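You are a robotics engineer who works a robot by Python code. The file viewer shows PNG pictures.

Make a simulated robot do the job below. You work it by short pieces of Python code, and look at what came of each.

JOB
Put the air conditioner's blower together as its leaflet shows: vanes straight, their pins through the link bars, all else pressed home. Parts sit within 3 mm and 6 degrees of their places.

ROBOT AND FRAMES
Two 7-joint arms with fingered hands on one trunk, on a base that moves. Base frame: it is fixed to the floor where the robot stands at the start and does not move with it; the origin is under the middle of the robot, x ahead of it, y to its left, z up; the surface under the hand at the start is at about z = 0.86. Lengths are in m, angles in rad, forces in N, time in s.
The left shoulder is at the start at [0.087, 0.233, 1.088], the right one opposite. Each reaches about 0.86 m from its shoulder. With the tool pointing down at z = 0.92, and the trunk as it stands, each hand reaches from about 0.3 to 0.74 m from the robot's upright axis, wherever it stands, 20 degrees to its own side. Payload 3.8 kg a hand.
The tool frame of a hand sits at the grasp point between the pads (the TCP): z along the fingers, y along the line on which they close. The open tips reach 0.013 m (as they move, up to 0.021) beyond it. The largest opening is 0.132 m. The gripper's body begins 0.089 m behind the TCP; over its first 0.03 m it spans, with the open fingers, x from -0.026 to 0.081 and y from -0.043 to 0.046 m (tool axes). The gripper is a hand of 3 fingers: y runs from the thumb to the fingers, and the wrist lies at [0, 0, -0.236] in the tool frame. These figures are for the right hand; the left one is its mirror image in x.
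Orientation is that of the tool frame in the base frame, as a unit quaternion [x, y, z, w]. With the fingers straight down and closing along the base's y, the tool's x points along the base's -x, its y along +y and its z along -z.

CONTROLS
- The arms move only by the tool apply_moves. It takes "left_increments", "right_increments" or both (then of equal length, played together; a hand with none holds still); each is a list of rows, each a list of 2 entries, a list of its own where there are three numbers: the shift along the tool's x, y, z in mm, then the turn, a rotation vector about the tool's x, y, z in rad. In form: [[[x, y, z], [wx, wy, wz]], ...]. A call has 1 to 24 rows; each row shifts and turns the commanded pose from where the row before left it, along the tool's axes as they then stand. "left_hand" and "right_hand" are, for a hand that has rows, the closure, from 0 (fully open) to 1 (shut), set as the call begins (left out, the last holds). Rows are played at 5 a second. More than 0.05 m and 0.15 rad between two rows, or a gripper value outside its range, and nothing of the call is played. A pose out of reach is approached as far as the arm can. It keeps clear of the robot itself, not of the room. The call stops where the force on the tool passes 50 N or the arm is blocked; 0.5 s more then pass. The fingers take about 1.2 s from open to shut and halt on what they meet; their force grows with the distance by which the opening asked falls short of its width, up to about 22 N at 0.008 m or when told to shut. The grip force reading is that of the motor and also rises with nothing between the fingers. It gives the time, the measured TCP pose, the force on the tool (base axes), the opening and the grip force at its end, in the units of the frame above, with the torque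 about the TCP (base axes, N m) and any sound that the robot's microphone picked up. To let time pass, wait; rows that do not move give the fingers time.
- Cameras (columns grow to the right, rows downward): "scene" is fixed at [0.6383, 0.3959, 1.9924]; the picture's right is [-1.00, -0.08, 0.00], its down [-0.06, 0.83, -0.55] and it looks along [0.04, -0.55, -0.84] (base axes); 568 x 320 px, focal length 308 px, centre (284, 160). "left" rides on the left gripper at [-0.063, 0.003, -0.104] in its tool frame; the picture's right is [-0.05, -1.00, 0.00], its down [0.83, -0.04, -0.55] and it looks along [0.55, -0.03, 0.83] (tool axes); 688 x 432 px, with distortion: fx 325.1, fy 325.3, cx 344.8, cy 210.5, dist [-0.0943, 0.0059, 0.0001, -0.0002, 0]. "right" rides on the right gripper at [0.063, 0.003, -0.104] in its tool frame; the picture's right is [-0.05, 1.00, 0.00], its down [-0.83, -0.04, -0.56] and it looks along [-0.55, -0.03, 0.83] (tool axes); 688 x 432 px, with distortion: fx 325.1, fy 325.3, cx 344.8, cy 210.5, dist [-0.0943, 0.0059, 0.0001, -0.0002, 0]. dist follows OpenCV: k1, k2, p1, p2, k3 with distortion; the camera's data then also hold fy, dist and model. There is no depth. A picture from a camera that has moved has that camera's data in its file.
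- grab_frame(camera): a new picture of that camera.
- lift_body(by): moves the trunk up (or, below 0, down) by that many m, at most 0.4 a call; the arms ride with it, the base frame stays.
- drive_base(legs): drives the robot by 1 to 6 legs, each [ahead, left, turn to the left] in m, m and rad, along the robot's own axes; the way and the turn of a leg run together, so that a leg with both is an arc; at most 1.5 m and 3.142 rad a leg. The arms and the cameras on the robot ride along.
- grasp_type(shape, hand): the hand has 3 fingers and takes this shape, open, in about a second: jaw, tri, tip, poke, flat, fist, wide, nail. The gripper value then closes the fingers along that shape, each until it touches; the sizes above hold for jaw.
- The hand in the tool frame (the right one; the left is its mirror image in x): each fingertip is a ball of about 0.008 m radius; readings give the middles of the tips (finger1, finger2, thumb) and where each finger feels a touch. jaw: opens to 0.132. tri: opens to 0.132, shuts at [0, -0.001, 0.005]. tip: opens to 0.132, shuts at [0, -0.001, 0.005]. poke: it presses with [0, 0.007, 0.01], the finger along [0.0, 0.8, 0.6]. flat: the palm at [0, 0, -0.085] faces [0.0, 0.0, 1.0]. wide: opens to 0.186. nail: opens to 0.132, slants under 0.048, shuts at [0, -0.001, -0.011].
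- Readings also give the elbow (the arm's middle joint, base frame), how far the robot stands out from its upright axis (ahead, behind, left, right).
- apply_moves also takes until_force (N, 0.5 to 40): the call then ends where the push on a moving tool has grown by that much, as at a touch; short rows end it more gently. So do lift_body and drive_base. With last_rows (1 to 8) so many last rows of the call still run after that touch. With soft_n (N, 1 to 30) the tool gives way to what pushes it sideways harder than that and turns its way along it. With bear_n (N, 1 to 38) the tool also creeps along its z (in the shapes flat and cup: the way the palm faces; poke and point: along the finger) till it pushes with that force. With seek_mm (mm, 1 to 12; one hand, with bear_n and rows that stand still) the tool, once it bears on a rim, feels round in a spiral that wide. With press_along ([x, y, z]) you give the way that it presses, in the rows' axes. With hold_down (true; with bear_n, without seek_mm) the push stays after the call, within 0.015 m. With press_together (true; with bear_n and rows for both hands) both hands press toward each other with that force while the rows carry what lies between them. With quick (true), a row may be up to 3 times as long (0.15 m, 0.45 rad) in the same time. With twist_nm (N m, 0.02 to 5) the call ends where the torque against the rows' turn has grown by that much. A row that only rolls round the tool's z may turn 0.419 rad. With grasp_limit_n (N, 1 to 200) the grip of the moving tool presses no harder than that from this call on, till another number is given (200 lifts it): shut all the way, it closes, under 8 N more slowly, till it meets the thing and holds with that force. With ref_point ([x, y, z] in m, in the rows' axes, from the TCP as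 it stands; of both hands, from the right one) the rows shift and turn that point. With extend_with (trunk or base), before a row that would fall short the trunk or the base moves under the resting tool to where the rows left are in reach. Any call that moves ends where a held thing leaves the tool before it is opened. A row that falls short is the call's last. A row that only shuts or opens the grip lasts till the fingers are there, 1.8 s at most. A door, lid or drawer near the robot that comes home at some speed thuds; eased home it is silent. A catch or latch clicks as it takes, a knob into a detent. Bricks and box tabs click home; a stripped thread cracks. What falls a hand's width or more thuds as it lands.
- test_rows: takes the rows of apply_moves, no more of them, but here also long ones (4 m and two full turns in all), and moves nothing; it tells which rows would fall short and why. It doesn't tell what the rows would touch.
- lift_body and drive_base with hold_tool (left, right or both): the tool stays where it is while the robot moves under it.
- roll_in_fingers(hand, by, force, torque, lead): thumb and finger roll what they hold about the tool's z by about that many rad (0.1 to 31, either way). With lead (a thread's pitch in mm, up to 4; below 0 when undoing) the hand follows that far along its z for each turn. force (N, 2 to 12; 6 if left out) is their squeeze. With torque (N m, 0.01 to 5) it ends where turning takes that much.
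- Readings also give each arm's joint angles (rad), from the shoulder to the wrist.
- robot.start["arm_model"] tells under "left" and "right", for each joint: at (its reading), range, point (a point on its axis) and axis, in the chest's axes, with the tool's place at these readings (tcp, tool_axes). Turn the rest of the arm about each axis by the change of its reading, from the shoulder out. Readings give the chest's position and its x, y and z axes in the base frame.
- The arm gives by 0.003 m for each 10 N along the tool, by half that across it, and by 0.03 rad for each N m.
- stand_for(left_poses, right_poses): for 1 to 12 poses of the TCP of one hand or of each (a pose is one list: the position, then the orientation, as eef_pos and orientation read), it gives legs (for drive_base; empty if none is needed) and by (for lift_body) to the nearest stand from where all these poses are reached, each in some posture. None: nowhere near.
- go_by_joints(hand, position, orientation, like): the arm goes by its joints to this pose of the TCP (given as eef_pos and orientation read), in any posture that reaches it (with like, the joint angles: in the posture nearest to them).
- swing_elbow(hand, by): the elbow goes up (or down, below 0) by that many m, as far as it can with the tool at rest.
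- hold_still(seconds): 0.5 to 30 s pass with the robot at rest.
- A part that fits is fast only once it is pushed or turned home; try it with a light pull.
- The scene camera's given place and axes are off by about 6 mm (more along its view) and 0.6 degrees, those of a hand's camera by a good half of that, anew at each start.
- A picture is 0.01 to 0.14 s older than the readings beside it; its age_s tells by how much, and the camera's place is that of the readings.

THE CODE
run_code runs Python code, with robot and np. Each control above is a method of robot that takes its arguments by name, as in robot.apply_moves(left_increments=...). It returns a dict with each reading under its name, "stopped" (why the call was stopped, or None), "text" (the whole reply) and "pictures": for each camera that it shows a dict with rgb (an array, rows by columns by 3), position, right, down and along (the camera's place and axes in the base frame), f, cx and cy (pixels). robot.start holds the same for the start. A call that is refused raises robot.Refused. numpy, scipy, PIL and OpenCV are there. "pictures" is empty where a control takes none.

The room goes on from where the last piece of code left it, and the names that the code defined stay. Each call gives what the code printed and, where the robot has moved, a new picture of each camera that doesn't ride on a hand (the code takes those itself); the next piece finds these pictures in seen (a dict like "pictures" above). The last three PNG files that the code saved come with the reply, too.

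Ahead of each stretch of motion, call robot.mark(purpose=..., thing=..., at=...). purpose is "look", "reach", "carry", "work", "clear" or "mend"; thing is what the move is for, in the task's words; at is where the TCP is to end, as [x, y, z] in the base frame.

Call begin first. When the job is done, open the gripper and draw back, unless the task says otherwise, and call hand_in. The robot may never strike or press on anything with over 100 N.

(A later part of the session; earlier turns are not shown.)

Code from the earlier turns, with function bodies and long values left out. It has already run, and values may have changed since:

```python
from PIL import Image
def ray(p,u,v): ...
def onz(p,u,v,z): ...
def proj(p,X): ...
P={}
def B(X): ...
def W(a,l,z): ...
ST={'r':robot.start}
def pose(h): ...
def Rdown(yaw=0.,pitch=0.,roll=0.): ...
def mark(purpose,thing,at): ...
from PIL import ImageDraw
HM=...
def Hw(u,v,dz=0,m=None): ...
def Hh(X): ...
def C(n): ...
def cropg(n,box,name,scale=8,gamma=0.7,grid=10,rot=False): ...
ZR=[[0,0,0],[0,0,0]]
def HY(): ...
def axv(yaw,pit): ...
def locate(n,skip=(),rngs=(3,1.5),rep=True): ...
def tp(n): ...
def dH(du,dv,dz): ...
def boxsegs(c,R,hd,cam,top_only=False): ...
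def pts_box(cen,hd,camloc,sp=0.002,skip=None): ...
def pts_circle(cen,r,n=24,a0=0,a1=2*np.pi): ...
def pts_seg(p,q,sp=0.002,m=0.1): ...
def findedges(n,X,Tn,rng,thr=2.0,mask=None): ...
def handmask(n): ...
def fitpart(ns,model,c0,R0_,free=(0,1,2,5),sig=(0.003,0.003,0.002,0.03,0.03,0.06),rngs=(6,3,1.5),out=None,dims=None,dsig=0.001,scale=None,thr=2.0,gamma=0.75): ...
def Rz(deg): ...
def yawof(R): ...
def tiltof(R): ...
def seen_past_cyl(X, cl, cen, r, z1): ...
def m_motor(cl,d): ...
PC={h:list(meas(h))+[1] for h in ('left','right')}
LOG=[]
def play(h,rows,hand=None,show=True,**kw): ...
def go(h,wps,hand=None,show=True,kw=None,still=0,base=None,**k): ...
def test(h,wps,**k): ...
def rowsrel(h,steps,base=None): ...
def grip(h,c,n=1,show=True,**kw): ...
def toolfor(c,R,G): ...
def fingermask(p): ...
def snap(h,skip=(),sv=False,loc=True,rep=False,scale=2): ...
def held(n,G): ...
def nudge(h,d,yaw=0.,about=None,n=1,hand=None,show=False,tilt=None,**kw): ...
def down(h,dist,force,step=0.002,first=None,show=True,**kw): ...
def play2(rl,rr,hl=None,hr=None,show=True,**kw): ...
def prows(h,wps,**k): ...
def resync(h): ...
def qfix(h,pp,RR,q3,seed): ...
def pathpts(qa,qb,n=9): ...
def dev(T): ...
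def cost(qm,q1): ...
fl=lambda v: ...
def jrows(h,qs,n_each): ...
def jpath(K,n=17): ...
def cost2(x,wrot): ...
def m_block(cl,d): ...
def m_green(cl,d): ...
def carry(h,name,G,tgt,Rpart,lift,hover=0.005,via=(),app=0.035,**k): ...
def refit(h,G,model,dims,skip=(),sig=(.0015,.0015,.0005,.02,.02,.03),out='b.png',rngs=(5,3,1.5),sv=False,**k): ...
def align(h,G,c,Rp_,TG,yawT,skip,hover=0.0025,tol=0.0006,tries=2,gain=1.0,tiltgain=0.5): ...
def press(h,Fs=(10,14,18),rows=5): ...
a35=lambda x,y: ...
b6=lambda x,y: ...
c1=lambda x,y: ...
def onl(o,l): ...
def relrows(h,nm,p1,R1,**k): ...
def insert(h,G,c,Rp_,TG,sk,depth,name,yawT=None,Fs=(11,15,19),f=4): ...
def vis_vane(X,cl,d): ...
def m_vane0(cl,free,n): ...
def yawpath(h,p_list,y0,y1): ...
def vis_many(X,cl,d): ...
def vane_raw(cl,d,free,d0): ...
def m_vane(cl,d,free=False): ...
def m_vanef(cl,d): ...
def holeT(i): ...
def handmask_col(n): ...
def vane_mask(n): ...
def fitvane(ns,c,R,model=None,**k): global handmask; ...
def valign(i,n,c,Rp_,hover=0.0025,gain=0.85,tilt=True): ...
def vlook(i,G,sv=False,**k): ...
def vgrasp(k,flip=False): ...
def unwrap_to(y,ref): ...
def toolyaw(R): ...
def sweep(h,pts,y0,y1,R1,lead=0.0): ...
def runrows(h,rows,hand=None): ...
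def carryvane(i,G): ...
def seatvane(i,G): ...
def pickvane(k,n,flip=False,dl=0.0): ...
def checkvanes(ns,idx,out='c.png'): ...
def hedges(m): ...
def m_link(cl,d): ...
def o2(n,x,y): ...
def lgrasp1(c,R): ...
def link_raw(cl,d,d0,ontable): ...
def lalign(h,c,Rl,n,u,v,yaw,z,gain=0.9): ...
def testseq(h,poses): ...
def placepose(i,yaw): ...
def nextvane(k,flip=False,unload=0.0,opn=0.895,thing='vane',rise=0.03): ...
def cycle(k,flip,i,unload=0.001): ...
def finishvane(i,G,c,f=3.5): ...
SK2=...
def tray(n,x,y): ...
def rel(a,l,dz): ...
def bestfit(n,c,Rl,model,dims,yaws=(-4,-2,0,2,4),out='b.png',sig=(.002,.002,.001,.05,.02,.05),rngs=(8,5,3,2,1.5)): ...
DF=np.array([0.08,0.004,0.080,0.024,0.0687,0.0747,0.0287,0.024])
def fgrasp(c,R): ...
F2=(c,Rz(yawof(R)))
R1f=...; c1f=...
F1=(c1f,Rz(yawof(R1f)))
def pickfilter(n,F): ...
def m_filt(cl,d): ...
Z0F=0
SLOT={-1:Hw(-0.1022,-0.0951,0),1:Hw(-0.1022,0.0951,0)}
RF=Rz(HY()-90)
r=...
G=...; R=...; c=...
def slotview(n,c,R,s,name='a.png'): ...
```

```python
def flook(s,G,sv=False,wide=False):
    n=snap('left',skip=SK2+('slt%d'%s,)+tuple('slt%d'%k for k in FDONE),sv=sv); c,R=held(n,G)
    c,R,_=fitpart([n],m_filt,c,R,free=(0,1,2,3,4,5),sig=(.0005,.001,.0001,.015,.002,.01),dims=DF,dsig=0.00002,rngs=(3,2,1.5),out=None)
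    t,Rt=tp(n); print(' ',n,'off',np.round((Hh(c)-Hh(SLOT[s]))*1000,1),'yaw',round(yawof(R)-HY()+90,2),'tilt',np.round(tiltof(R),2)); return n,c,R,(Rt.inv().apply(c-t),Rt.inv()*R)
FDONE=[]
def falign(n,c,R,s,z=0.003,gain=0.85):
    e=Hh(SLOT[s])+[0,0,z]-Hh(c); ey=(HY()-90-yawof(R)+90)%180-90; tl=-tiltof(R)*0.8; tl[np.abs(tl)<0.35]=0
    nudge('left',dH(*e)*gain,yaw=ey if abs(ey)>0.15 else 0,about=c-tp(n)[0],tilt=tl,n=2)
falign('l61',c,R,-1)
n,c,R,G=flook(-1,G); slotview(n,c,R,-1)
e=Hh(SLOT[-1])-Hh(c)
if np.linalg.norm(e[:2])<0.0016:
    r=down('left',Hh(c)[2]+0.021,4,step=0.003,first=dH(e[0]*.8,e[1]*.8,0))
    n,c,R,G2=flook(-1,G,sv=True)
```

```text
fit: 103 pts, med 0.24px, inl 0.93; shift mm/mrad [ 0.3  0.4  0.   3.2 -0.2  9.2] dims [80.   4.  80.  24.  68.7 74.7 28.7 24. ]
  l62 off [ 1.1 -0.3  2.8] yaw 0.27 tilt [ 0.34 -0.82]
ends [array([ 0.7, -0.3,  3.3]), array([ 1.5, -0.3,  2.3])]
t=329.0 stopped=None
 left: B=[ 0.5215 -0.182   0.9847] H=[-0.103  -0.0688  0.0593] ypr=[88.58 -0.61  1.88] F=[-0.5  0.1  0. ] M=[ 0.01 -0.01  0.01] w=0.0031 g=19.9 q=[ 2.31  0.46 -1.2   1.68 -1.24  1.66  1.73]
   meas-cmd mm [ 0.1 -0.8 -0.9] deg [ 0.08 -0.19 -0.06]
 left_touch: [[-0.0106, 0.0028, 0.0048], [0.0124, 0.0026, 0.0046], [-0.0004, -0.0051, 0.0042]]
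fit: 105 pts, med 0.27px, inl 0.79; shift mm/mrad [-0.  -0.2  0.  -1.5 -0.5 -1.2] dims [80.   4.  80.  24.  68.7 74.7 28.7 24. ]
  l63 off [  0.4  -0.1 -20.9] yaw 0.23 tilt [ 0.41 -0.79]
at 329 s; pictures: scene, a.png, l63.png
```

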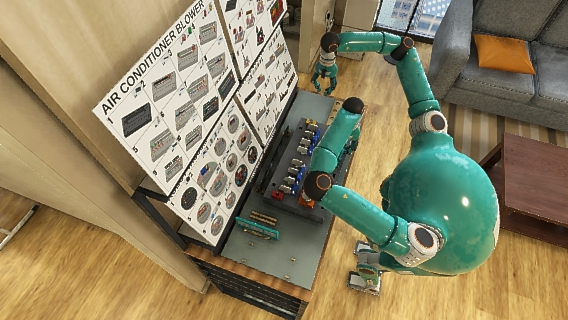

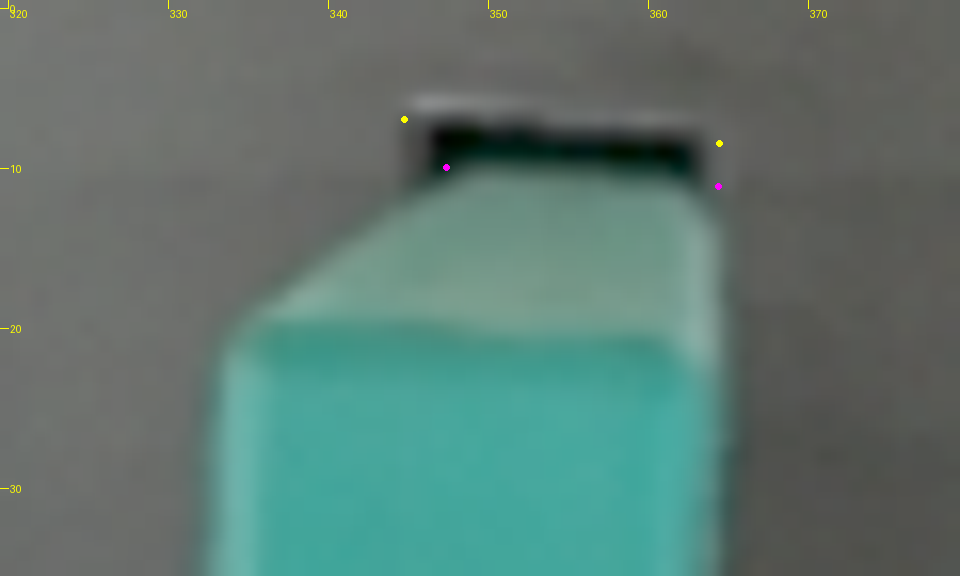

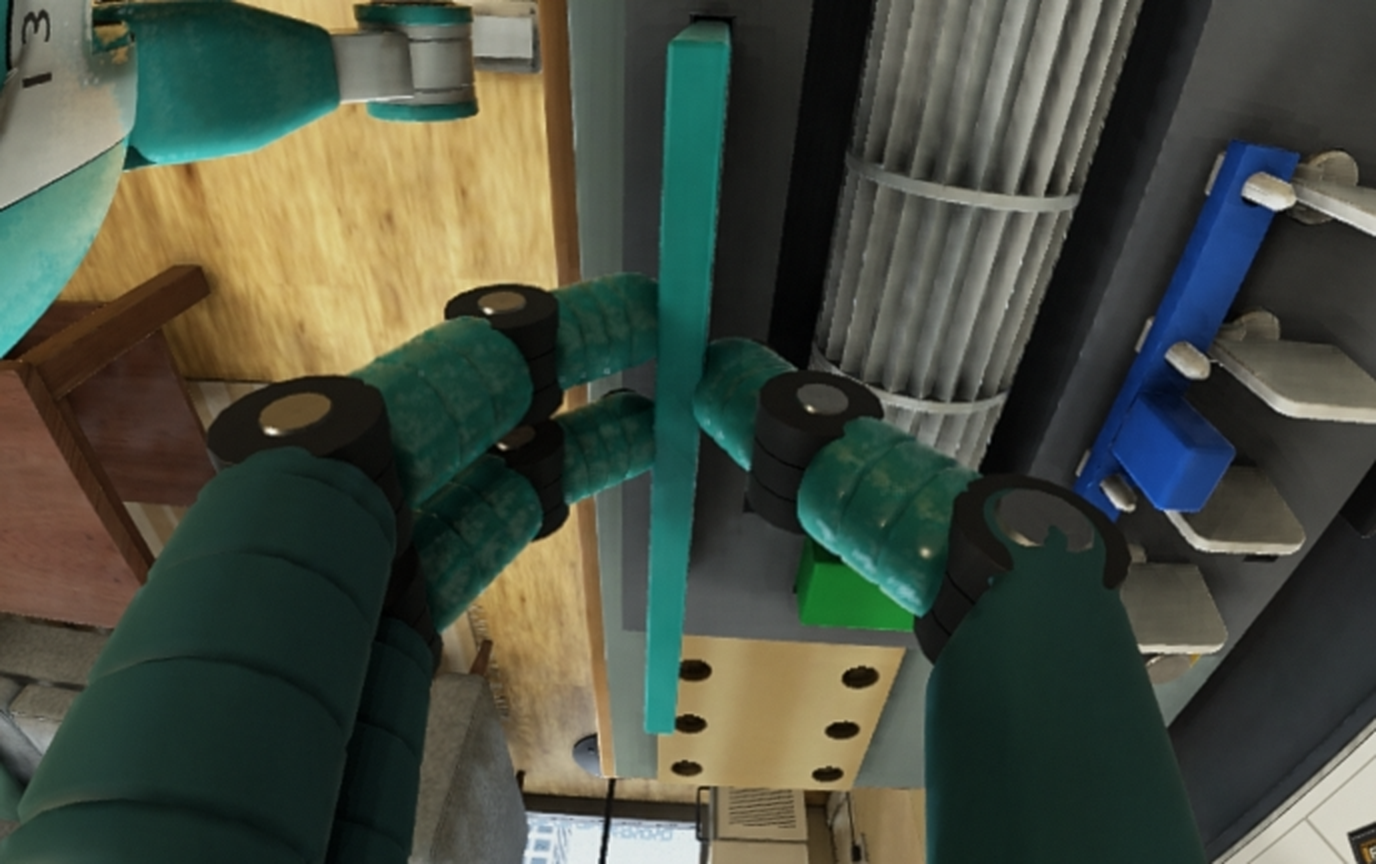

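```python
mark('work','filter',pose('left')[0]-[0,0,0.002])
ok=press('left',(12,18),rows=5); print(ok)
n,c,R,G2=flook(-1,G,sv=True); print(ST['r']['left_fingertips'])
```

```text
press 12 [ 0.0542  1.6754 12.1   ] [0.0921 0.0048 0.01  ] None [-0.1035 -0.0693  0.056 ] [[-0.0108, 0.0027, 0.0048], [0.0124, 0.003, 0.0033], [0.0002, -0.0049, 0.0043]]
 press 18 [ 0.3806  1.2471 16.9   ] [ 0.    0.   -0.01] None [-0.1036 -0.0693  0.0556] [[-0.0115, 0.0032, 0.0041], [0.0121, 0.0029, 0.0043], [-0.0007, -0.0045, 0.0035]]
False
fit: 102 pts, med 0.40px, inl 0.80; shift mm/mrad [-0.1 -0.5  0.  -5.  -0.2 -2.2] dims [80.   4.  80.  24.  68.7 74.7 28.7 24. ]
  l64 off [ -0.   -0.8 -24.9] yaw 0.2 tilt [ 0.18 -0.85]
[[-0.0119, 0.0074, 0.0043], [0.0119, 0.0098, 0.0048], [-0.0006, -0.0102, 0.0049]]
at 331 s; pictures: scene, l64.png
```

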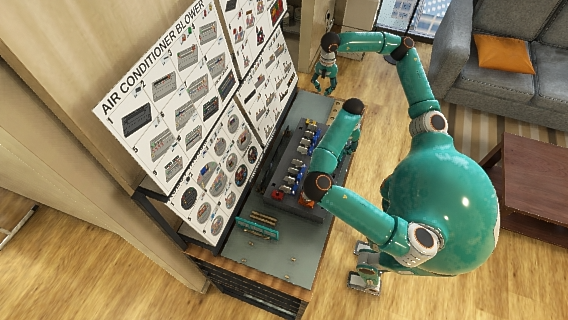

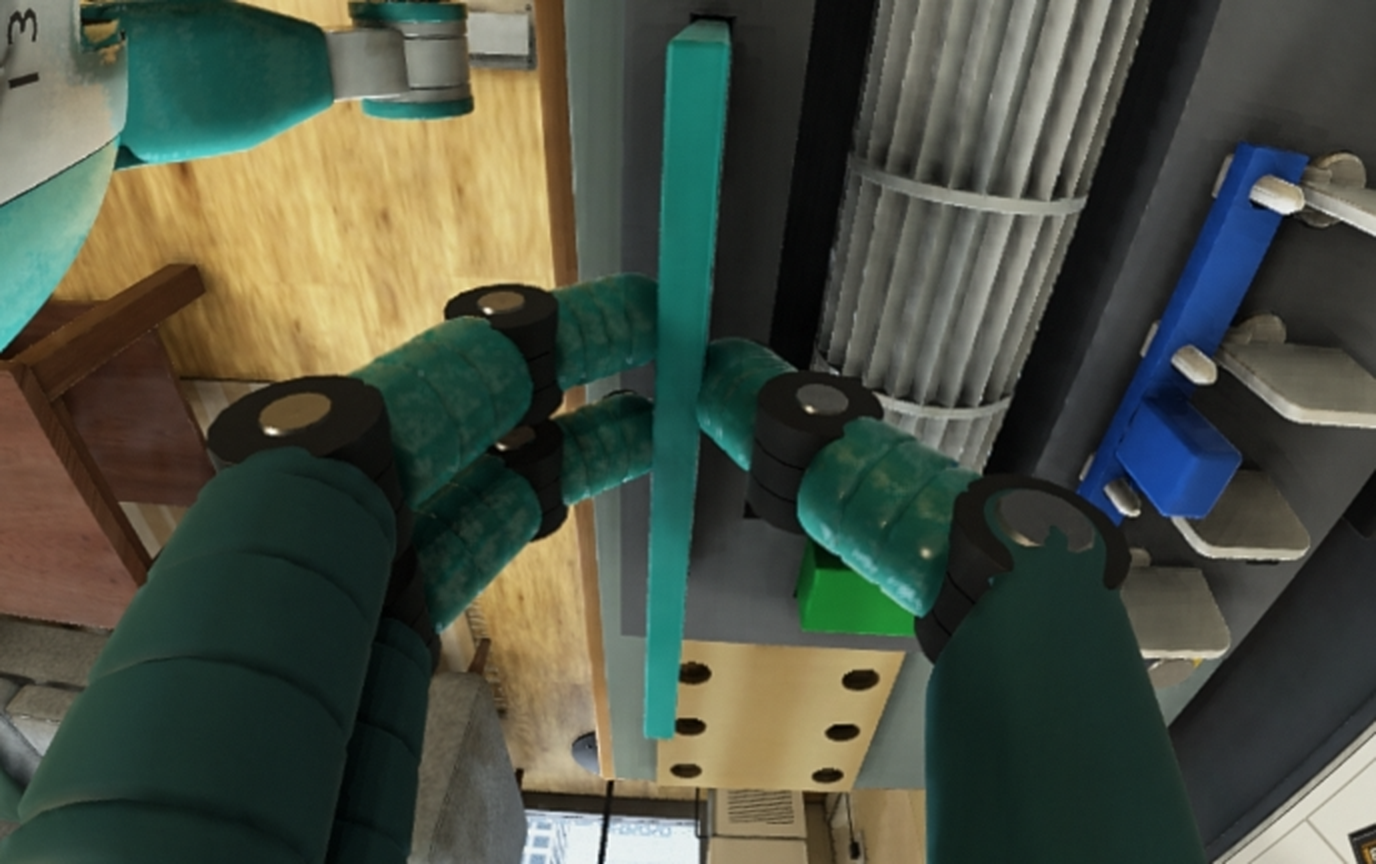

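```python
print('top of end wall',Hh(onz(C('r2'),589.3,26.5,HM['z'])))
v_end=Hh(onz(C('r2'),589.3,26.5,HM['z']))[1]
o,d=ray(C('r2'),574.0,25.5); ho=Hh(o); hd=Hh(o+d)-ho; s=(v_end-ho[1])/hd[1]; print('floor',ho+s*hd)
for m in P:
    if P[m].get('cam') in ('left','right'):
        cam=C(m); hc=Hh(cam['position'])
        if abs(hc[0]+0.1022)<0.035: print(m,np.round(hc,3),end=' | ')
print()
for h,t_,st,tx in LOG:
    if 'heard' in tx: print(h,round(t_,1),[l for l in tx.split('\n') if l.startswith('heard') or l.startswith(h+'_ft_force')])
cropg('r2',[560,10,610,45],'a.png',scale=20,gamma=0.5)
```

```text
top of end wall [-0.1024 -0.0149  0.    ]
floor [-0.1015 -0.0149 -0.02  ]
r2 [-0.113 -0.207  0.268] | r45 [-0.07  -0.346  0.121] | r46 [-0.068 -0.346  0.091] | l50 [-0.078  0.323  0.076] | l51 [-0.135  0.27   0.07 ] | l52 [-0.135  0.27   0.071] | l53 [-0.135  0.27   0.071] | l61 [-0.102 -0.009  0.177] | l62 [-0.1   -0.01   0.177] | l63 [-0.101 -0.01   0.154] | l64 [-0.102 -0.011  0.149] | 
left 58.0 ['left_ft_force: [0.2, 1.8, 28.8]', 'heard: snap']
left 60.8 ['left_ft_force: [-0.4, -0.9, -2.4]', 'heard: pop']
left 84.9 ['left_ft_force: [1.4, 0.6, 6.0]', 'heard: snap']
left 103.5 ['left_ft_force: [0.9, -4.7, 14.4]', 'heard: snap']
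left 123.3 ['left_ft_force: [-2.8, 0.7, 10.9]', 'heard: snap']
right 140.8 ['right_ft_force: [1.2, -2.3, 10.4]', 'heard: snap']
at 331 s; pictures: a.png
```

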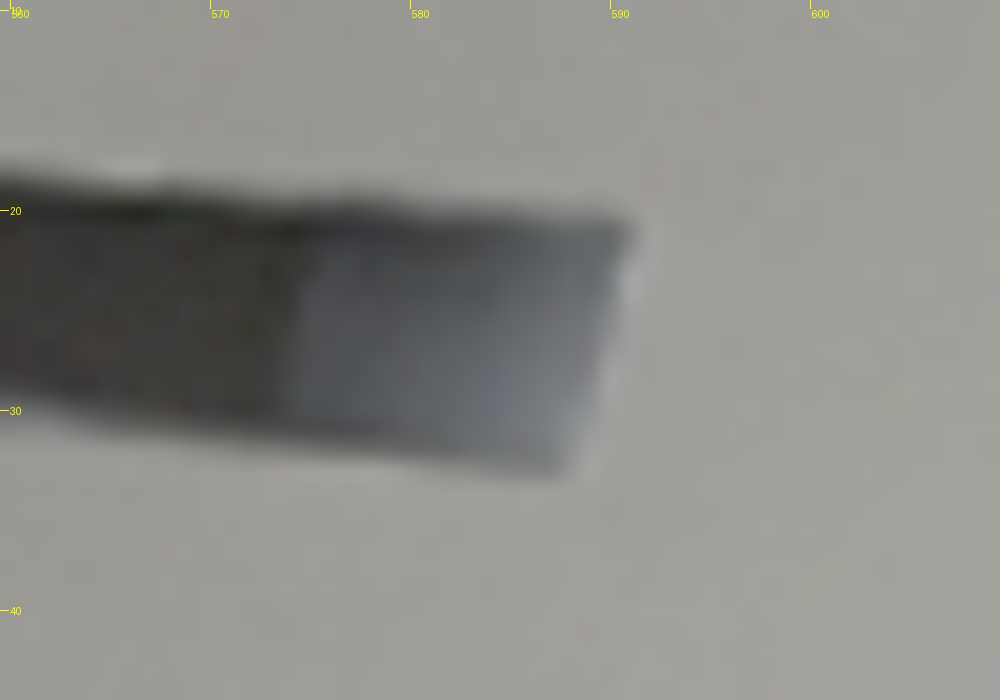

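```python
r=play('left',[ZR]*5,bear_n=27,grasp_limit_n=200,show=True); print(r.get('heard'),r['left_fingertips'])
n,c,R,G2=flook(-1,G,sv=False)
```

```text
t=332.6 stopped=None
 left: B=[ 0.5204 -0.182   0.982 ] H=[-0.1042 -0.0689  0.0566] ypr=[88.68 -1.15  1.71] F=[ 0.6  2.2 25.6] M=[0.04 0.   0.  ] w=0.0051 g=22.0 q=[ 2.3   0.46 -1.2   1.69 -1.25  1.64  1.74]
   meas-cmd mm [-0.5  0.5  1. ] deg [-0.47 -0.34  0.05]
 left_mean force: [1.17, 2.03, 24.25] | left_touch: [[-0.0117, 0.0031, 0.0041], [0.0121, 0.0033, 0.004], [-0.0004, -0.0045, 0.0038]] | right_mean force: [-0.02, -0.2, 0.2]
None [[-0.0119, 0.0074, 0.0043], [0.0116, 0.0095, 0.0047], [0.0004, -0.0097, 0.0033]]
fit: 99 pts, med 0.21px, inl 0.85; shift mm/mrad [-0.4  0.3 -0.   6.5 -0.5 -2.8] dims [80.   4.  80.  24.  68.7 74.7 28.7 24. ]
  l65 off [  0.1  -1.1 -25.6] yaw 0.17 tilt [-0.12 -1.37]
at 333 s; pictures: scene
```

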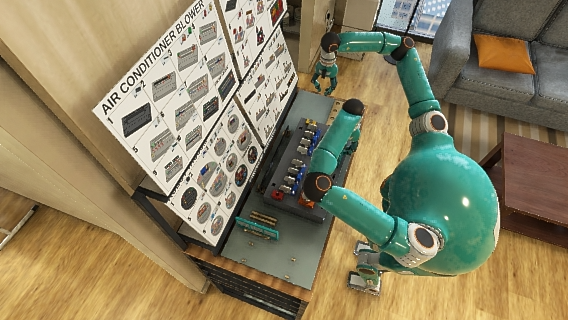

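```python
z0=pose('left')[0][2]; F0=ST['r']['left_ft_force'][2]
r=play('left',rowsrel('left',[np.array([0,0,0.0035])]*2),show=False); F1_=r['left_ft_force'][2]; print(F0,F1_,pose('left')[0][2]-z0)
kst=max((F0-F1_)/7,1.2); need=max(F1_,0)/kst+2.5; print('k',kst,'rise',need)
m=int(np.ceil(need/1.5))
r=play('left',rowsrel('left',[np.array([0,0,need/m/1000])]*m),show=False,until_force=max(F1_,0)+2.5); print(r['left_ft_force'],r['stopped'],r.get('heard'),pose('left')[0][2]-z0)
resync('left'); n,c,R,G2=flook(-1,G,sv=False)
```

```text
25.6 12.8 -0.00029999999999996696
k 1.8285714285714287 rise 9.5
[0.4, 0.1, -0.8] None None 0.0029000000000000137
fit: 103 pts, med 0.29px, inl 0.77; shift mm/mrad [-0.2  0.1  0.   5.5 -1.2 -5.6] dims [80.   4.  80.  24.  68.7 74.7 28.7 24. ]
  l66 off [  0.9  -0.2 -21.5] yaw -0.02 tilt [ 0.28 -0.95]
at 335 s; pictures: scene
```

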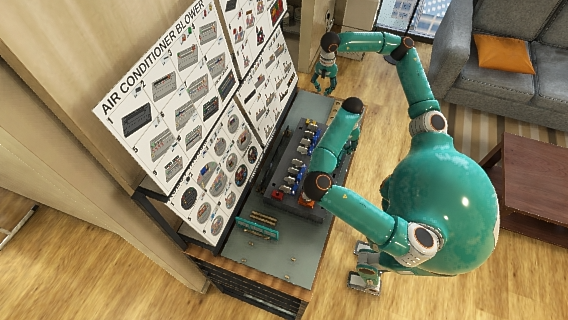

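```python
Z0F=0.03
for m in ('l63','l64','l65','l66'):
    c_,R_,_=fitpart([m],m_filt,SLOT[-1]+[0,0,-0.021],RF,free=(0,1,2,3,5),sig=(.002,.002,.004,.02,.002,.01),dims=DF,dsig=0.00002,rngs=(8,5,3,2,1.5),out='a.png' if m=='l65' else None)
    print(m,np.round((Hh(c_)-Hh(SLOT[-1]))*1000,1),round(yawof(R_)-HY()+90,2),np.round(tiltof(R_),2),'tcp',np.round(Hh(tp(m)[0]),4))
Z0F=0
for m in ('l58','l59','l60'):
    c_,R_,_=fitpart([m],m_filt,*F2,free=(0,1,2,3,5),sig=(.002,.002,.004,.02,.002,.01),dims=DF,dsig=0.00002,rngs=(5,3,2,1.5),out=None)
    print(m,np.round(B(c_),4),np.round(tiltof(R_),2),'tcp',np.round(B(tp(m)[0]),4))
```

```text
fit: 104 pts, med 0.19px, inl 0.90; shift mm/mrad [ 0.4  0.2  0.7 12.8  2.7] dims [80.   4.  80.  24.  68.7 74.7 28.7 24. ]
l63 [  0.2  -0.4 -20.3] 0.16 [-0.03 -0.73] tcp [-0.1042 -0.0687  0.0594]
fit: 100 pts, med 0.16px, inl 0.92; shift mm/mrad [ 1.  -0.3 -1.5 13.3  2.4] dims [80.   4.  80.  24.  68.7 74.7 28.7 24. ]
l64 [ -0.3  -1.  -22.5] 0.14 [-0.03 -0.76] tcp [-0.1047 -0.0693  0.0553]
fit: 99 pts, med 0.09px, inl 0.97; shift mm/mrad [ 1.1 -0.1 -1.4 23.2  1.3] dims [80.   4.  80.  24.  68.7 74.7 28.7 24. ]
l65 [ -0.1  -1.1 -22.4] 0.08 [-0.05 -1.33] tcp [-0.1051 -0.0694  0.0545]
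fit: 105 pts, med 0.21px, inl 0.89; shift mm/mrad [ 0.6  0.8  0.6 15.2 -0.1] dims [80.   4.  80.  24.  68.7 74.7 28.7 24. ]
l66 [  0.8  -0.6 -20.4] -0.01 [-0.03 -0.87] tcp [-0.1036 -0.069   0.0588]
fit: 123 pts, med 0.13px, inl 0.96; shift mm/mrad [-0.   0.1  0.8  1.3  0.4] dims [80.   4.  80.  24.  68.7 74.7 28.7 24. ]
l58 [0.7288 0.1561 0.8722] [ 0.08 -0.  ] tcp [0.6986 0.1546 0.9768]
fit: 119 pts, med 0.12px, inl 0.93; shift mm/mrad [ 0.1 -0.3  1.9 -4.8  1.4] dims [80.   4.  80.  24.  68.7 74.7 28.7 24. ]
l59 [0.7289 0.1557 0.8733] [-0.27  0.  ] tcp [0.7017 0.1556 0.9509]
fit: 104 pts, med 0.14px, inl 0.95; shift mm/mrad [  0.4  -0.4   1.8 -25.9  -8.6] dims [80.   4.  80.  24.  68.7 74.7 28.7 24. ]
l60 [0.7292 0.1555 0.8732] [-1.48  0.02] tcp [0.7026 0.1569 0.9516]
at 335 s; pictures: a.png
```

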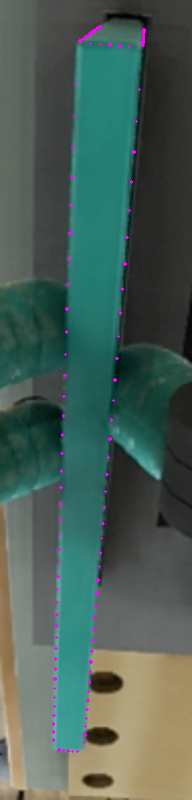

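```python
mark('work','filter',pose('left')[0]-[0,0,0.003])
r=play('left',rowsrel('left',[dH(0.0006,0.0006,-0.003)])+[ZR]*4,bear_n=14,show=False); print(B(np.array(r['left_ft_force'])),r.get('heard'),Hh(pose('left')[0]))
Z0F=0.03; m=snap('left',skip=SK2+('slt-1',))
c_,R_,_=fitpart([m],m_filt,SLOT[-1]+[0,0,-0.022],RF,free=(0,1,2,3,5),sig=(.002,.002,.004,.02,.002,.01),dims=DF,dsig=0.00002,rngs=(5,3,2,1.5),out=None); Z0F=0
print(m,np.round((Hh(c_)-Hh(SLOT[-1]))*1000,1),round(yawof(R_)-HY()+90,2),np.round(tiltof(R_),2))
FDONE.append(-1)
```

```text
[ 0.3482  0.6154 13.5   ] None [-0.1021 -0.0686  0.0553]
fit: 100 pts, med 0.13px, inl 0.93; shift mm/mrad [ 0.2  0.7 -0.9 10.6  0.6] dims [80.   4.  80.  24.  68.7 74.7 28.7 24. ]
l67 [  0.7  -0.2 -22.9] 0.03 [-0.02 -0.61]
at 336 s; pictures: scene
```

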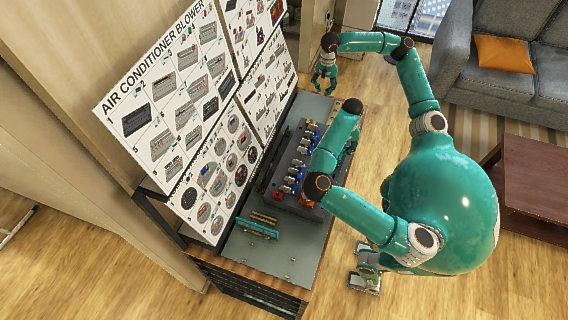

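```python
pg,Rg=fgrasp(*F1)
mark('clear','filter',pose('left')[0]+[0,0,0.03])
r=play('left',rowsrel('left',[np.array([0,0,0.006]),np.array([0,0,0.002])]),0.81,show=False); resync('left')
p0,R0=PC['left'][:2]
wl=[(p0+[0,0,0.03],R0),((p0+pg)/2+[0,0,0.05],Rdown(134,0,2)),(pg+[0,0,0.048],Rg),(pg+[0,0,0.026],Rg)]
if test('left',wl+[(pg,Rg)],n=20):
    mark('reach','filter',pg)
    r=runrows('left',prows('left',wl,blend=0.012,step=0.035,rstep=0.135))
    n=snap('left',skip=SK2,sv=True,rep=True); print(n)
    c,R,dm=fitpart([n],m_filt,*F1,free=(0,1,3,5),sig=(.001,.0015,.001,.004,.02,.01),dims=DF,dsig=0.00002,rngs=(5,3,2,1.5),out='b.png'); print(B(c),yawof(R),tiltof(R))
    if np.linalg.norm(c-F1[0])<0.003:
        F1=(c,Rz(yawof(R))); G=pickfilter(n,F1)
```

```text
20 rows: every row is in reach
t=340.6 stopped=None
 left: B=[0.6999 0.2154 0.9761] H=[0.0609 0.3347 0.0507] ypr=[179.18  -0.26   2.62] F=[-1.3 -0.7 -0.3] M=[ 0.   -0.01  0.01] w=0.026 g=0.0 q=[ 2.06  1.39 -1.29  1.61 -1.29  1.68  2.26]
   meas-cmd mm [-1.1  2.2 -0.4] deg [-0.23 -0.26 -0.09]
l68 edges 31 med 0.23 corr vs mean reading mm [-0.6 -0.8  0.2] mrad [-0.2  0.4 -0.6]
l68
fit: 113 pts, med 0.37px, inl 0.76; shift mm/mrad [ 0.4 -0.7  0.6  0.5] dims [80.   4.  80.  24.  68.7 74.7 28.7 24. ]
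[0.7294 0.2122 0.8714] -0.7051792109287996 [ 0.0356 -0.0004]
fit: 119 pts, med 0.14px, inl 0.93; shift mm/mrad [ 0.5 -0.1  1.7  5.2] dims [80.   4.  80.  24.  68.7 74.7 28.7 24. ]
 grasp err [-0.1 -0.8 -1.8] [-0.1, -0.1, -0.2] None
t=343.3 stopped=None
 left: B=[0.7025 0.2129 0.9529] H=[0.0636 0.3323 0.0275] ypr=[179.64  -0.36   2.61] F=[-0.2 -0.6  0.1] M=[-0.01 -0.    0.03] w=0.0064 g=18.2 q=[ 2.02  1.38 -1.3   1.63 -1.32  1.63  2.28]
   meas-cmd mm [0.3 0.1 0.5] deg [-0.13 -0.25  0.17]
 left_mean force: [-0.06, -0.06, 0.16] | left_touch: [[-0.0112, 0.0028, 0.0049], [0.0117, 0.0029, 0.005], [0.0003, -0.005, 0.0048]] | right_mean force: [-0.18, 0.18, -0.05]
[[-0.0118, 0.0099, 0.0054], [0.0124, 0.0096, 0.0049], [-0.0005, -0.0136, 0.0041]]
fit: 113 pts, med 0.13px, inl 0.98; shift mm/mrad [-0.   0.   0.  -0.   0.3  0.1] dims [80.   4.  80.  24.  68.7 74.7 28.7 24. ]
 part [ 0.0902  0.333  -0.0519] yaw 1.06 tilt [-1.0669  0.1344]
l70 [0.7291 0.2126 0.8735] [ 0.0265 -0.0039  0.0791]
at 343 s; pictures: scene, b.png, l70.png, a.png
```

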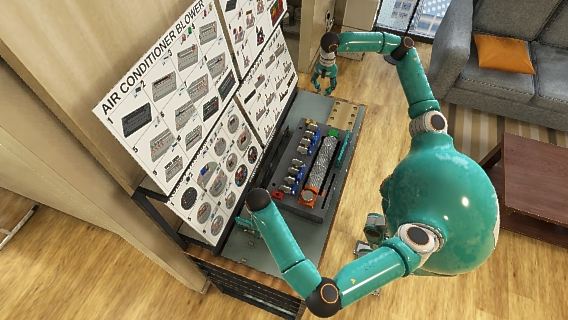

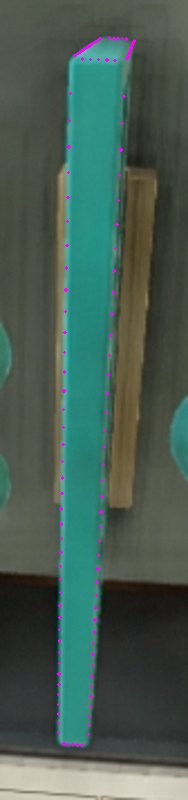

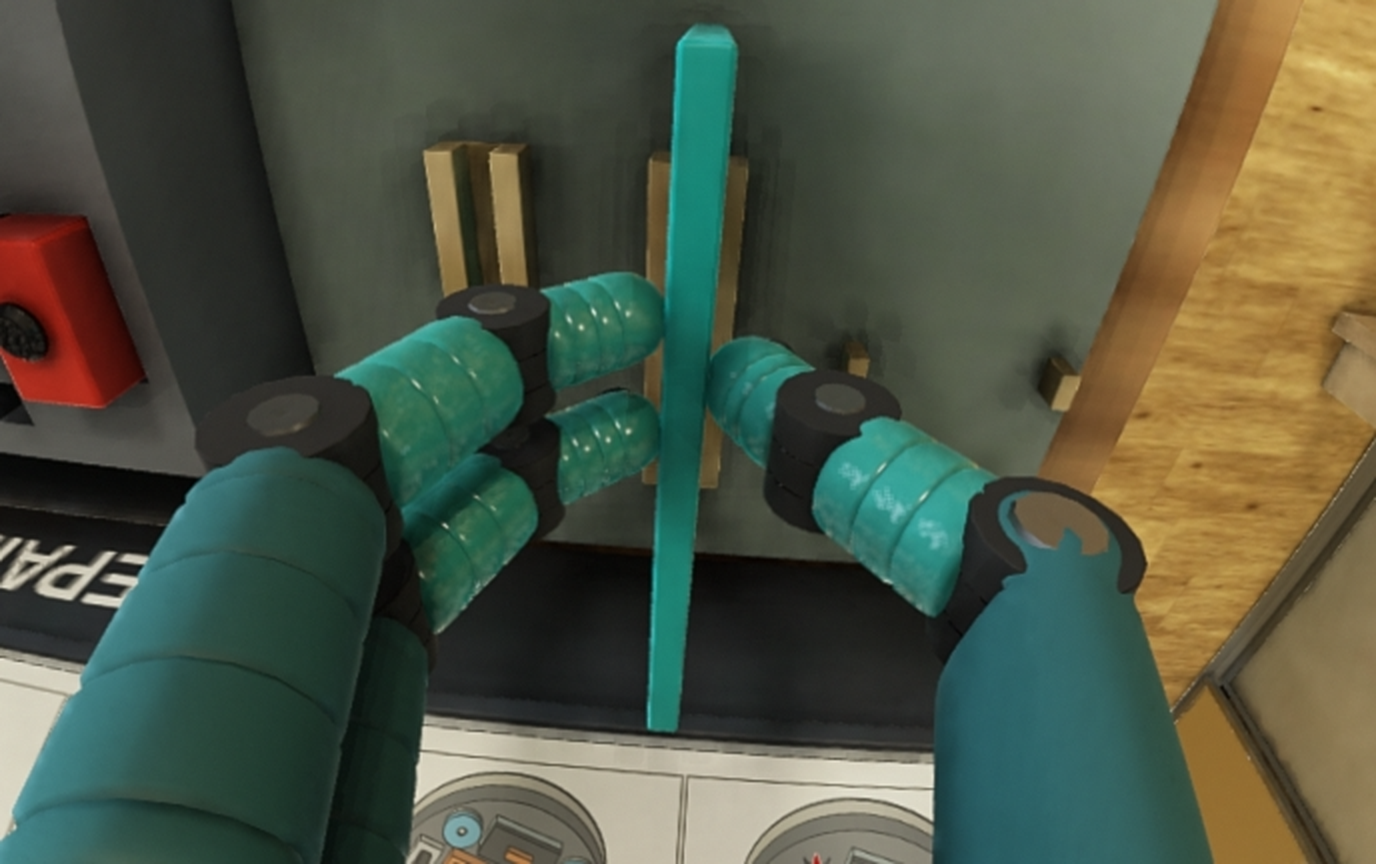

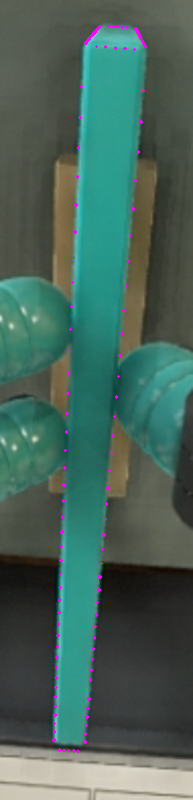

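```python
r=carry('left','filter',G,SLOT[1],RF,lift=1.058,hover=0.006,app=0.042)
if r is not None:
    n=snap('left',skip=SK2+('slt-1','slt1'),sv=True,rep=True); c,R=held(n,G)
    c,R,G=bestfit(n,c,R,m_filt,DF,yaws=(-2,0,2),sig=(.001,.002,.0004,.03,.01,.03),rngs=(5,3,2,1.5),out=None); print(n,G[0]); slotview(n,c,R,1)
```

```text
20 rows: every row is in reach
t=348.4 stopped=None
 left: B=[0.5285 0.0094 1.0097] H=[-0.1029  0.1226  0.0843] ypr=[88.51 -0.56  1.55] F=[0.4 0.5 0. ] M=[0.05 0.02 0.  ] w=0.0045 g=20.3 q=[ 2.21  1.05 -1.09  2.1  -1.1   1.72  1.59]
   meas-cmd mm [ 1.3  0.4 -0.6] deg [-0.08  0.02 -0.01]
 left_touch: [[-0.0111, 0.0032, 0.0053], [0.0126, 0.004, 0.0042], [0.0006, -0.0047, 0.0042]]
l71 edges 86 med 0.17 corr vs mean reading mm [-1.  -0.3 -0.1] mrad [-0.7  1.2 -1.2]
fit: 104 pts, med 0.11px, inl 0.91; shift mm/mrad [ 0.   0.  -0.2  0.2 -0.2  0.1] dims [80.   4.  80.  24.  68.7 74.7 28.7 24. ]
 part [-0.102   0.0955  0.005 ] yaw -92.08 tilt [-0.2854 -1.371 ]
l71 [ 0.0263 -0.0041  0.0793]
ends [array([3.1, 0.4, 4.7]), array([-2.7,  0.5,  5.2])]
at 348 s; pictures: scene, l71.png, a.png
```

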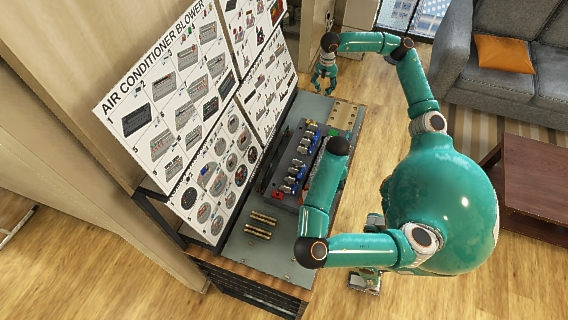

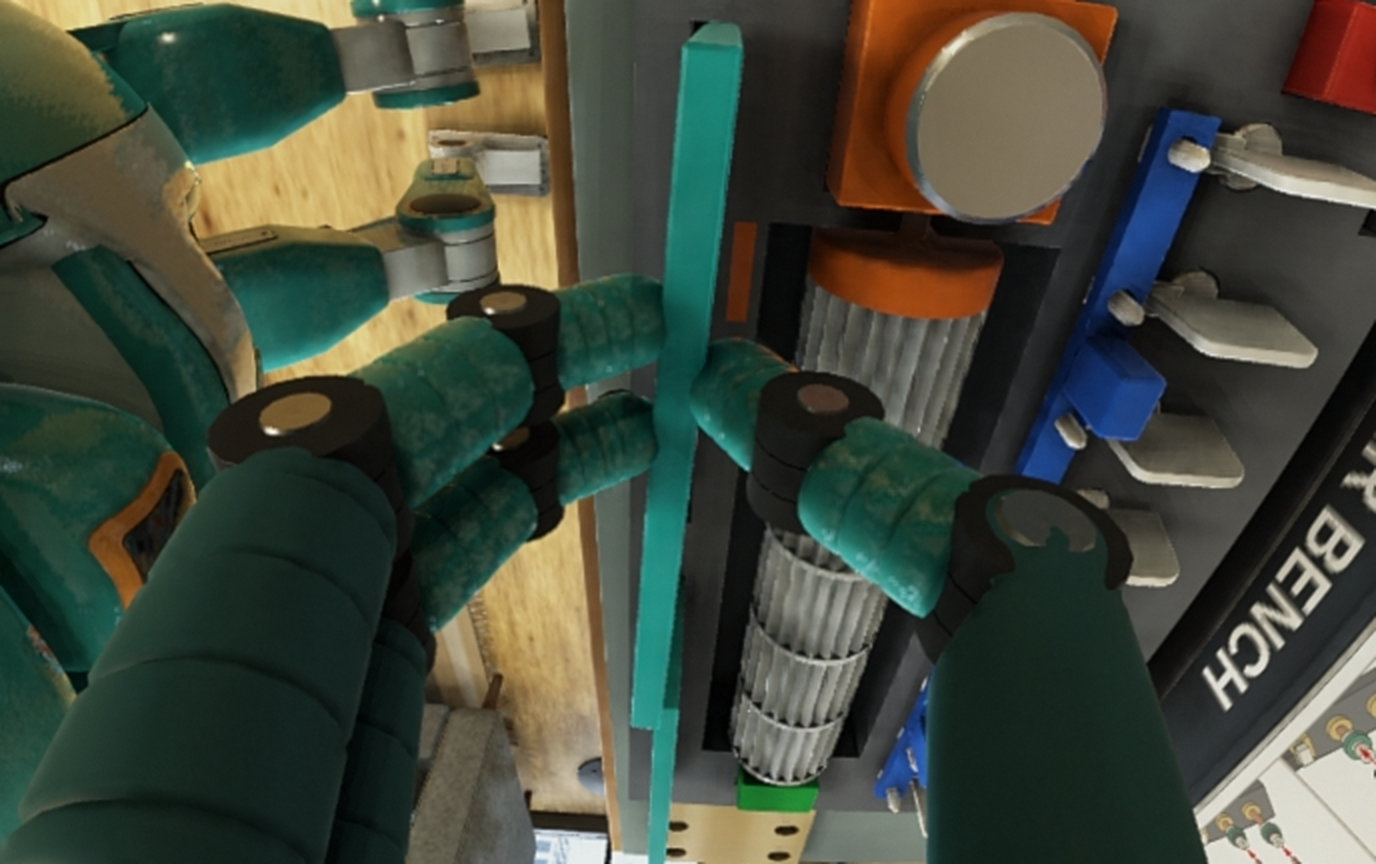

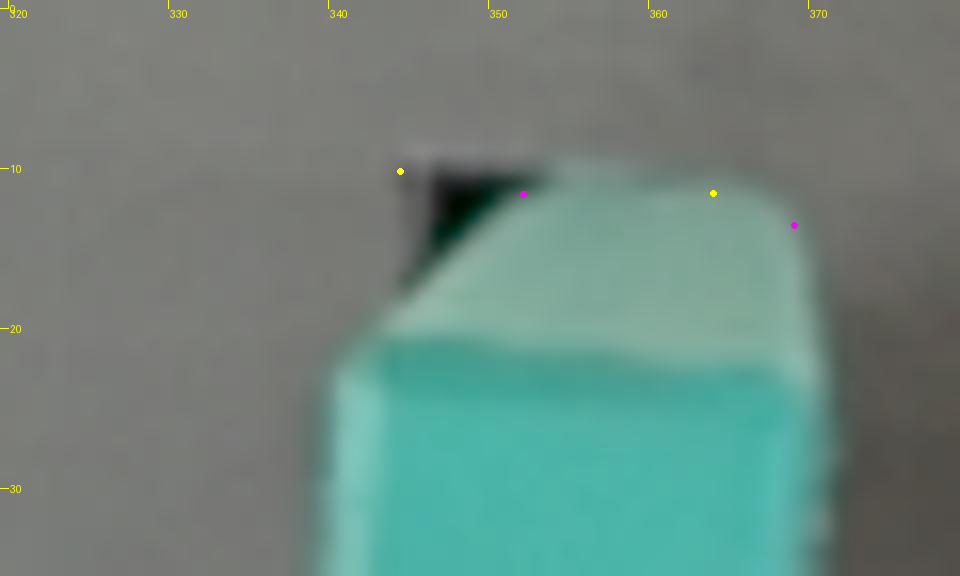

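```python
falign(n,c,R,1,gain=0.9)
n,c,R,G=flook(1,G); slotview(n,c,R,1)
e=Hh(SLOT[1])-Hh(c); ey=HY()-90-yawof(R)
if np.linalg.norm(e[:2])>0.0014 or abs(ey)>0.45:
    falign(n,c,R,1); n,c,R,G=flook(1,G); slotview(n,c,R,1); e=Hh(SLOT[1])-Hh(c); ey=HY()-90-yawof(R)
if np.linalg.norm(e[:2])<0.0018 and abs(ey)<0.6:
    r=down('left',Hh(c)[2]+0.0225,4,step=0.003,first=dH(e[0]*.8,e[1]*.8,0))
    n,c,R,G2=flook(1,G,sv=True)
```

```text
fit: 102 pts, med 0.12px, inl 0.99; shift mm/mrad [ 0.1 -0.1 -0.  -1.  -0.4 -1. ] dims [80.   4.  80.  24.  68.7 74.7 28.7 24. ]
  l72 off [-0.9  0.4  4.6] yaw -0.28 tilt [ 0.04 -0.32]
ends [array([-0.5,  0.4,  4.7]), array([-1.3,  0.4,  4.5])]
t=350.8 stopped=stopped in row 6 (left hand): the force on the tool changed by as much as was asked; the commanded pose now lies on the row's line, as far along as the tool got
 left: B=[0.527  0.0081 1.0014] H=[-0.1044  0.1213  0.076 ] ypr=[90.39 -0.25  2.5 ] F=[0.1 1.1 0.9] M=[ 0.02 -0.04  0.02] w=0.0046 g=19.9 q=[ 2.19  1.04 -1.1   2.1  -1.1   1.71  1.62]
   meas-cmd mm [-1.7 -0.3  6.6] deg [ 0.25 -0.14 -0.23]
 left_touch: [[-0.0115, 0.0029, 0.0032], [0.012, 0.0037, 0.0038], [-0.0005, -0.0054, 0.0049]] | stopped in row 6 (left hand): the force on the tool changed by as much as was asked; the commanded pose now lies on the row's line, as far along as the tool got
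fit: 109 pts, med 0.14px, inl 0.88; shift mm/mrad [-0.3  0.6 -0.   4.8  3.2  0.7] dims [80.   4.  80.  24.  68.7 74.7 28.7 24. ]
  l73 off [-0.3 -0.2 -4. ] yaw -0.19 tilt [ 0.21 -0.73]
at 351 s; pictures: scene, a.png, l73.png
```

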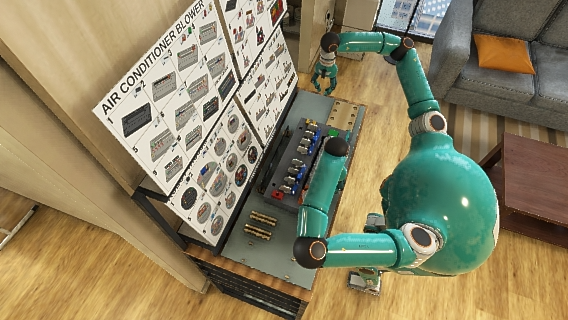

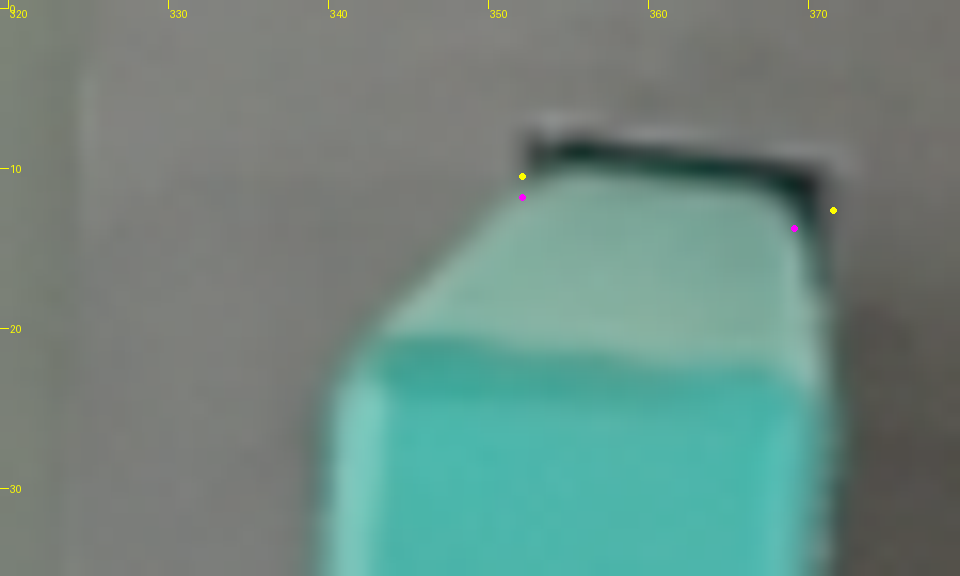

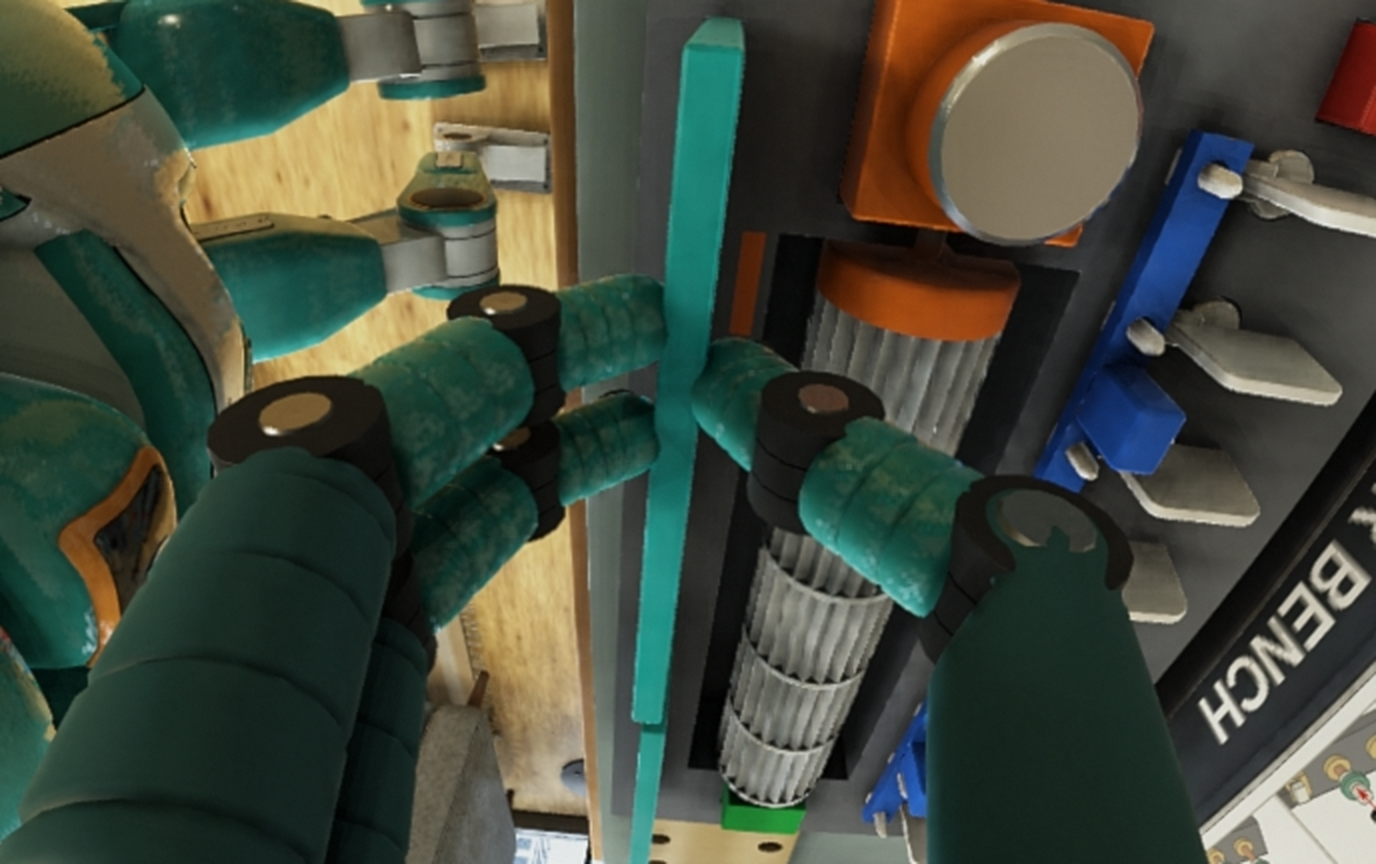

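```python
slotview('l73',c,R,1)
print(ST['r']['text'][:1500])
```

```text
ends [array([-0.1, -0.2, -3.7]), array([-0.6, -0.2, -4.3])]
clock: 350.8
left_eef_pos: [0.51, -0.133, 1.0014]
left_orientation: [-0.608, 0.794, 0.016, -0.015]
left_ft_force: [0.4, 1.0, 0.9]
left_moment: [0.01, -0.04, 0.02]
left_width: 0.0046
left_grip_force: 19.9
left_shape: jaw
left_fingertips: [[-0.0117, 0.0082, 0.0052], [0.0117, 0.0091, 0.0052], [0.0008, -0.0114, 0.0046]]
left_touch: [[-0.0115, 0.0029, 0.0032], [0.012, 0.0037, 0.0038], [-0.0005, -0.0054, 0.0049]]
left_joint angles: [2.19, 1.044, -1.105, 2.105, -1.105, 1.712, 1.621]
left_elbow: [0.5812, 0.1512, 1.1809]
right_eef_pos: [0.5411, -0.5844, 1.0314]
right_orientation: [-0.605, 0.796, 0.001, 0.0]
right_ft_force: [-0.5, -0.8, -0.4]
right_moment: [-0.02, -0.01, -0.03]
right_width: 0.0133
right_grip_force: 0.0
right_shape: jaw
right_fingertips: [[0.0111, 0.0145, 0.0054], [-0.0119, 0.0154, 0.0065], [0.0005, -0.016, 0.0041]]
right_joint angles: [2.384, 1.524, -1.595, 1.595, -1.199, 1.742, 0.59]
right_elbow: [0.2565, -0.6502, 1.2075]
left joints allow a turn about the tool's z of: [4.712, -1.571]
trunk travel left (down, up): [-0.374, 0.108]
robot x, y, heading: [0.1348, -0.1192, -0.262]
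stands out: [0.572, 0.28, 0.441, 0.557]
chest position: [0.1772, -0.1278, 1.0721]
chest axes: [[0.8612, -0.2319, -0.4522], [0.2601, 0.9656, 0.0001], [0.4367, -0.1177, 0.8919]]
stopped in row 6 (left hand): the force on the tool changed by as much as was asked; the commanded pose now lies on the row's line, as far along as the tool got
at 351 s; pictures: a.png
```

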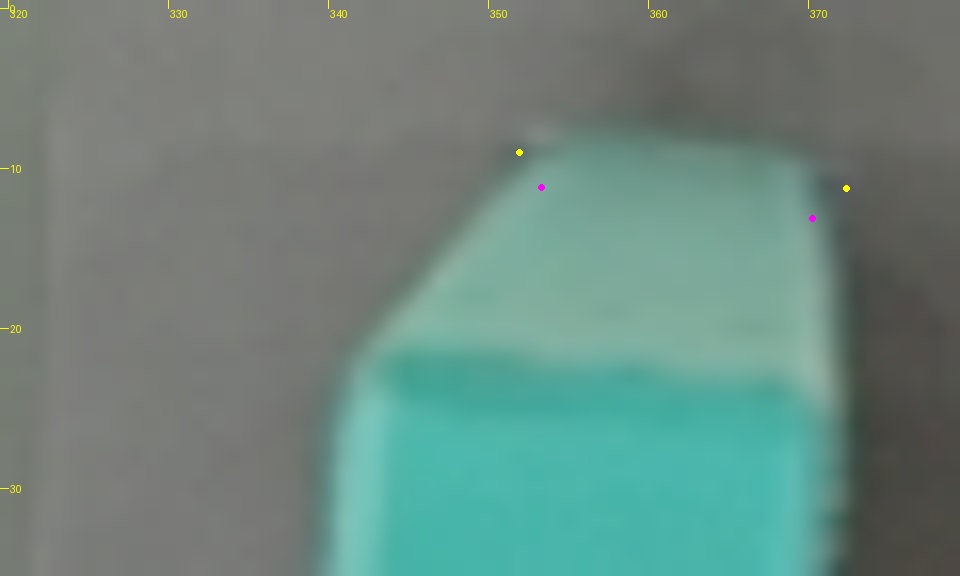

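```python
DF=np.array([0.08,0.004,0.080,0.024,0.0687,0.0747,0.0287,0.024])
for m in ('l72','l73'):
    c_,R_=held(m,G)
    c_,R_,_=fitpart([m],m_filt,c_,R_,free=(0,1,2,3,4,5),sig=(.002,.001,.001,.015,.03,.01),dims=DF,dsig=0.00002,rngs=(5,4,3,2,1.5),out='b.png',scale=4)
    print(m,np.round((Hh(c_)-Hh(SLOT[1]))*1000,1),round(yawof(R_)-HY()+90,2),np.round(tiltof(R_),2)); slotview(m,c_,R_,1)
print('slot end in l72',Hh(onz(C('l72'),361,9.1,HM['z'])))
```

```text
fit: 106 pts, med 0.14px, inl 0.98; shift mm/mrad [-0.1 -0.  -1.4  0.2  1.8 -0.2] dims [80.   4.  80.  24.  68.7 74.7 28.7 24. ]
l72 [-0.9  0.4  3.2] -0.29 [ 0.14 -0.34]
ends [array([-0.5,  0.4,  3.4]), array([-1.3,  0.4,  3. ])]
fit: 108 pts, med 0.11px, inl 0.96; shift mm/mrad [-1.1  0.4  0.2  3.3 13.1  0.6] dims [80.   4.  80.  24.  68.7 74.7 28.7 24. ]
l73 [-0.5  0.6 -3.8] -0.19 [ 0.79 -0.66]
ends [array([-0.2,  0.6, -2.6]), array([-0.7,  0.6, -4.9])]
slot end in l72 [-0.1027  0.1769  0.    ]
at 351 s; pictures: b.png, a.png
```

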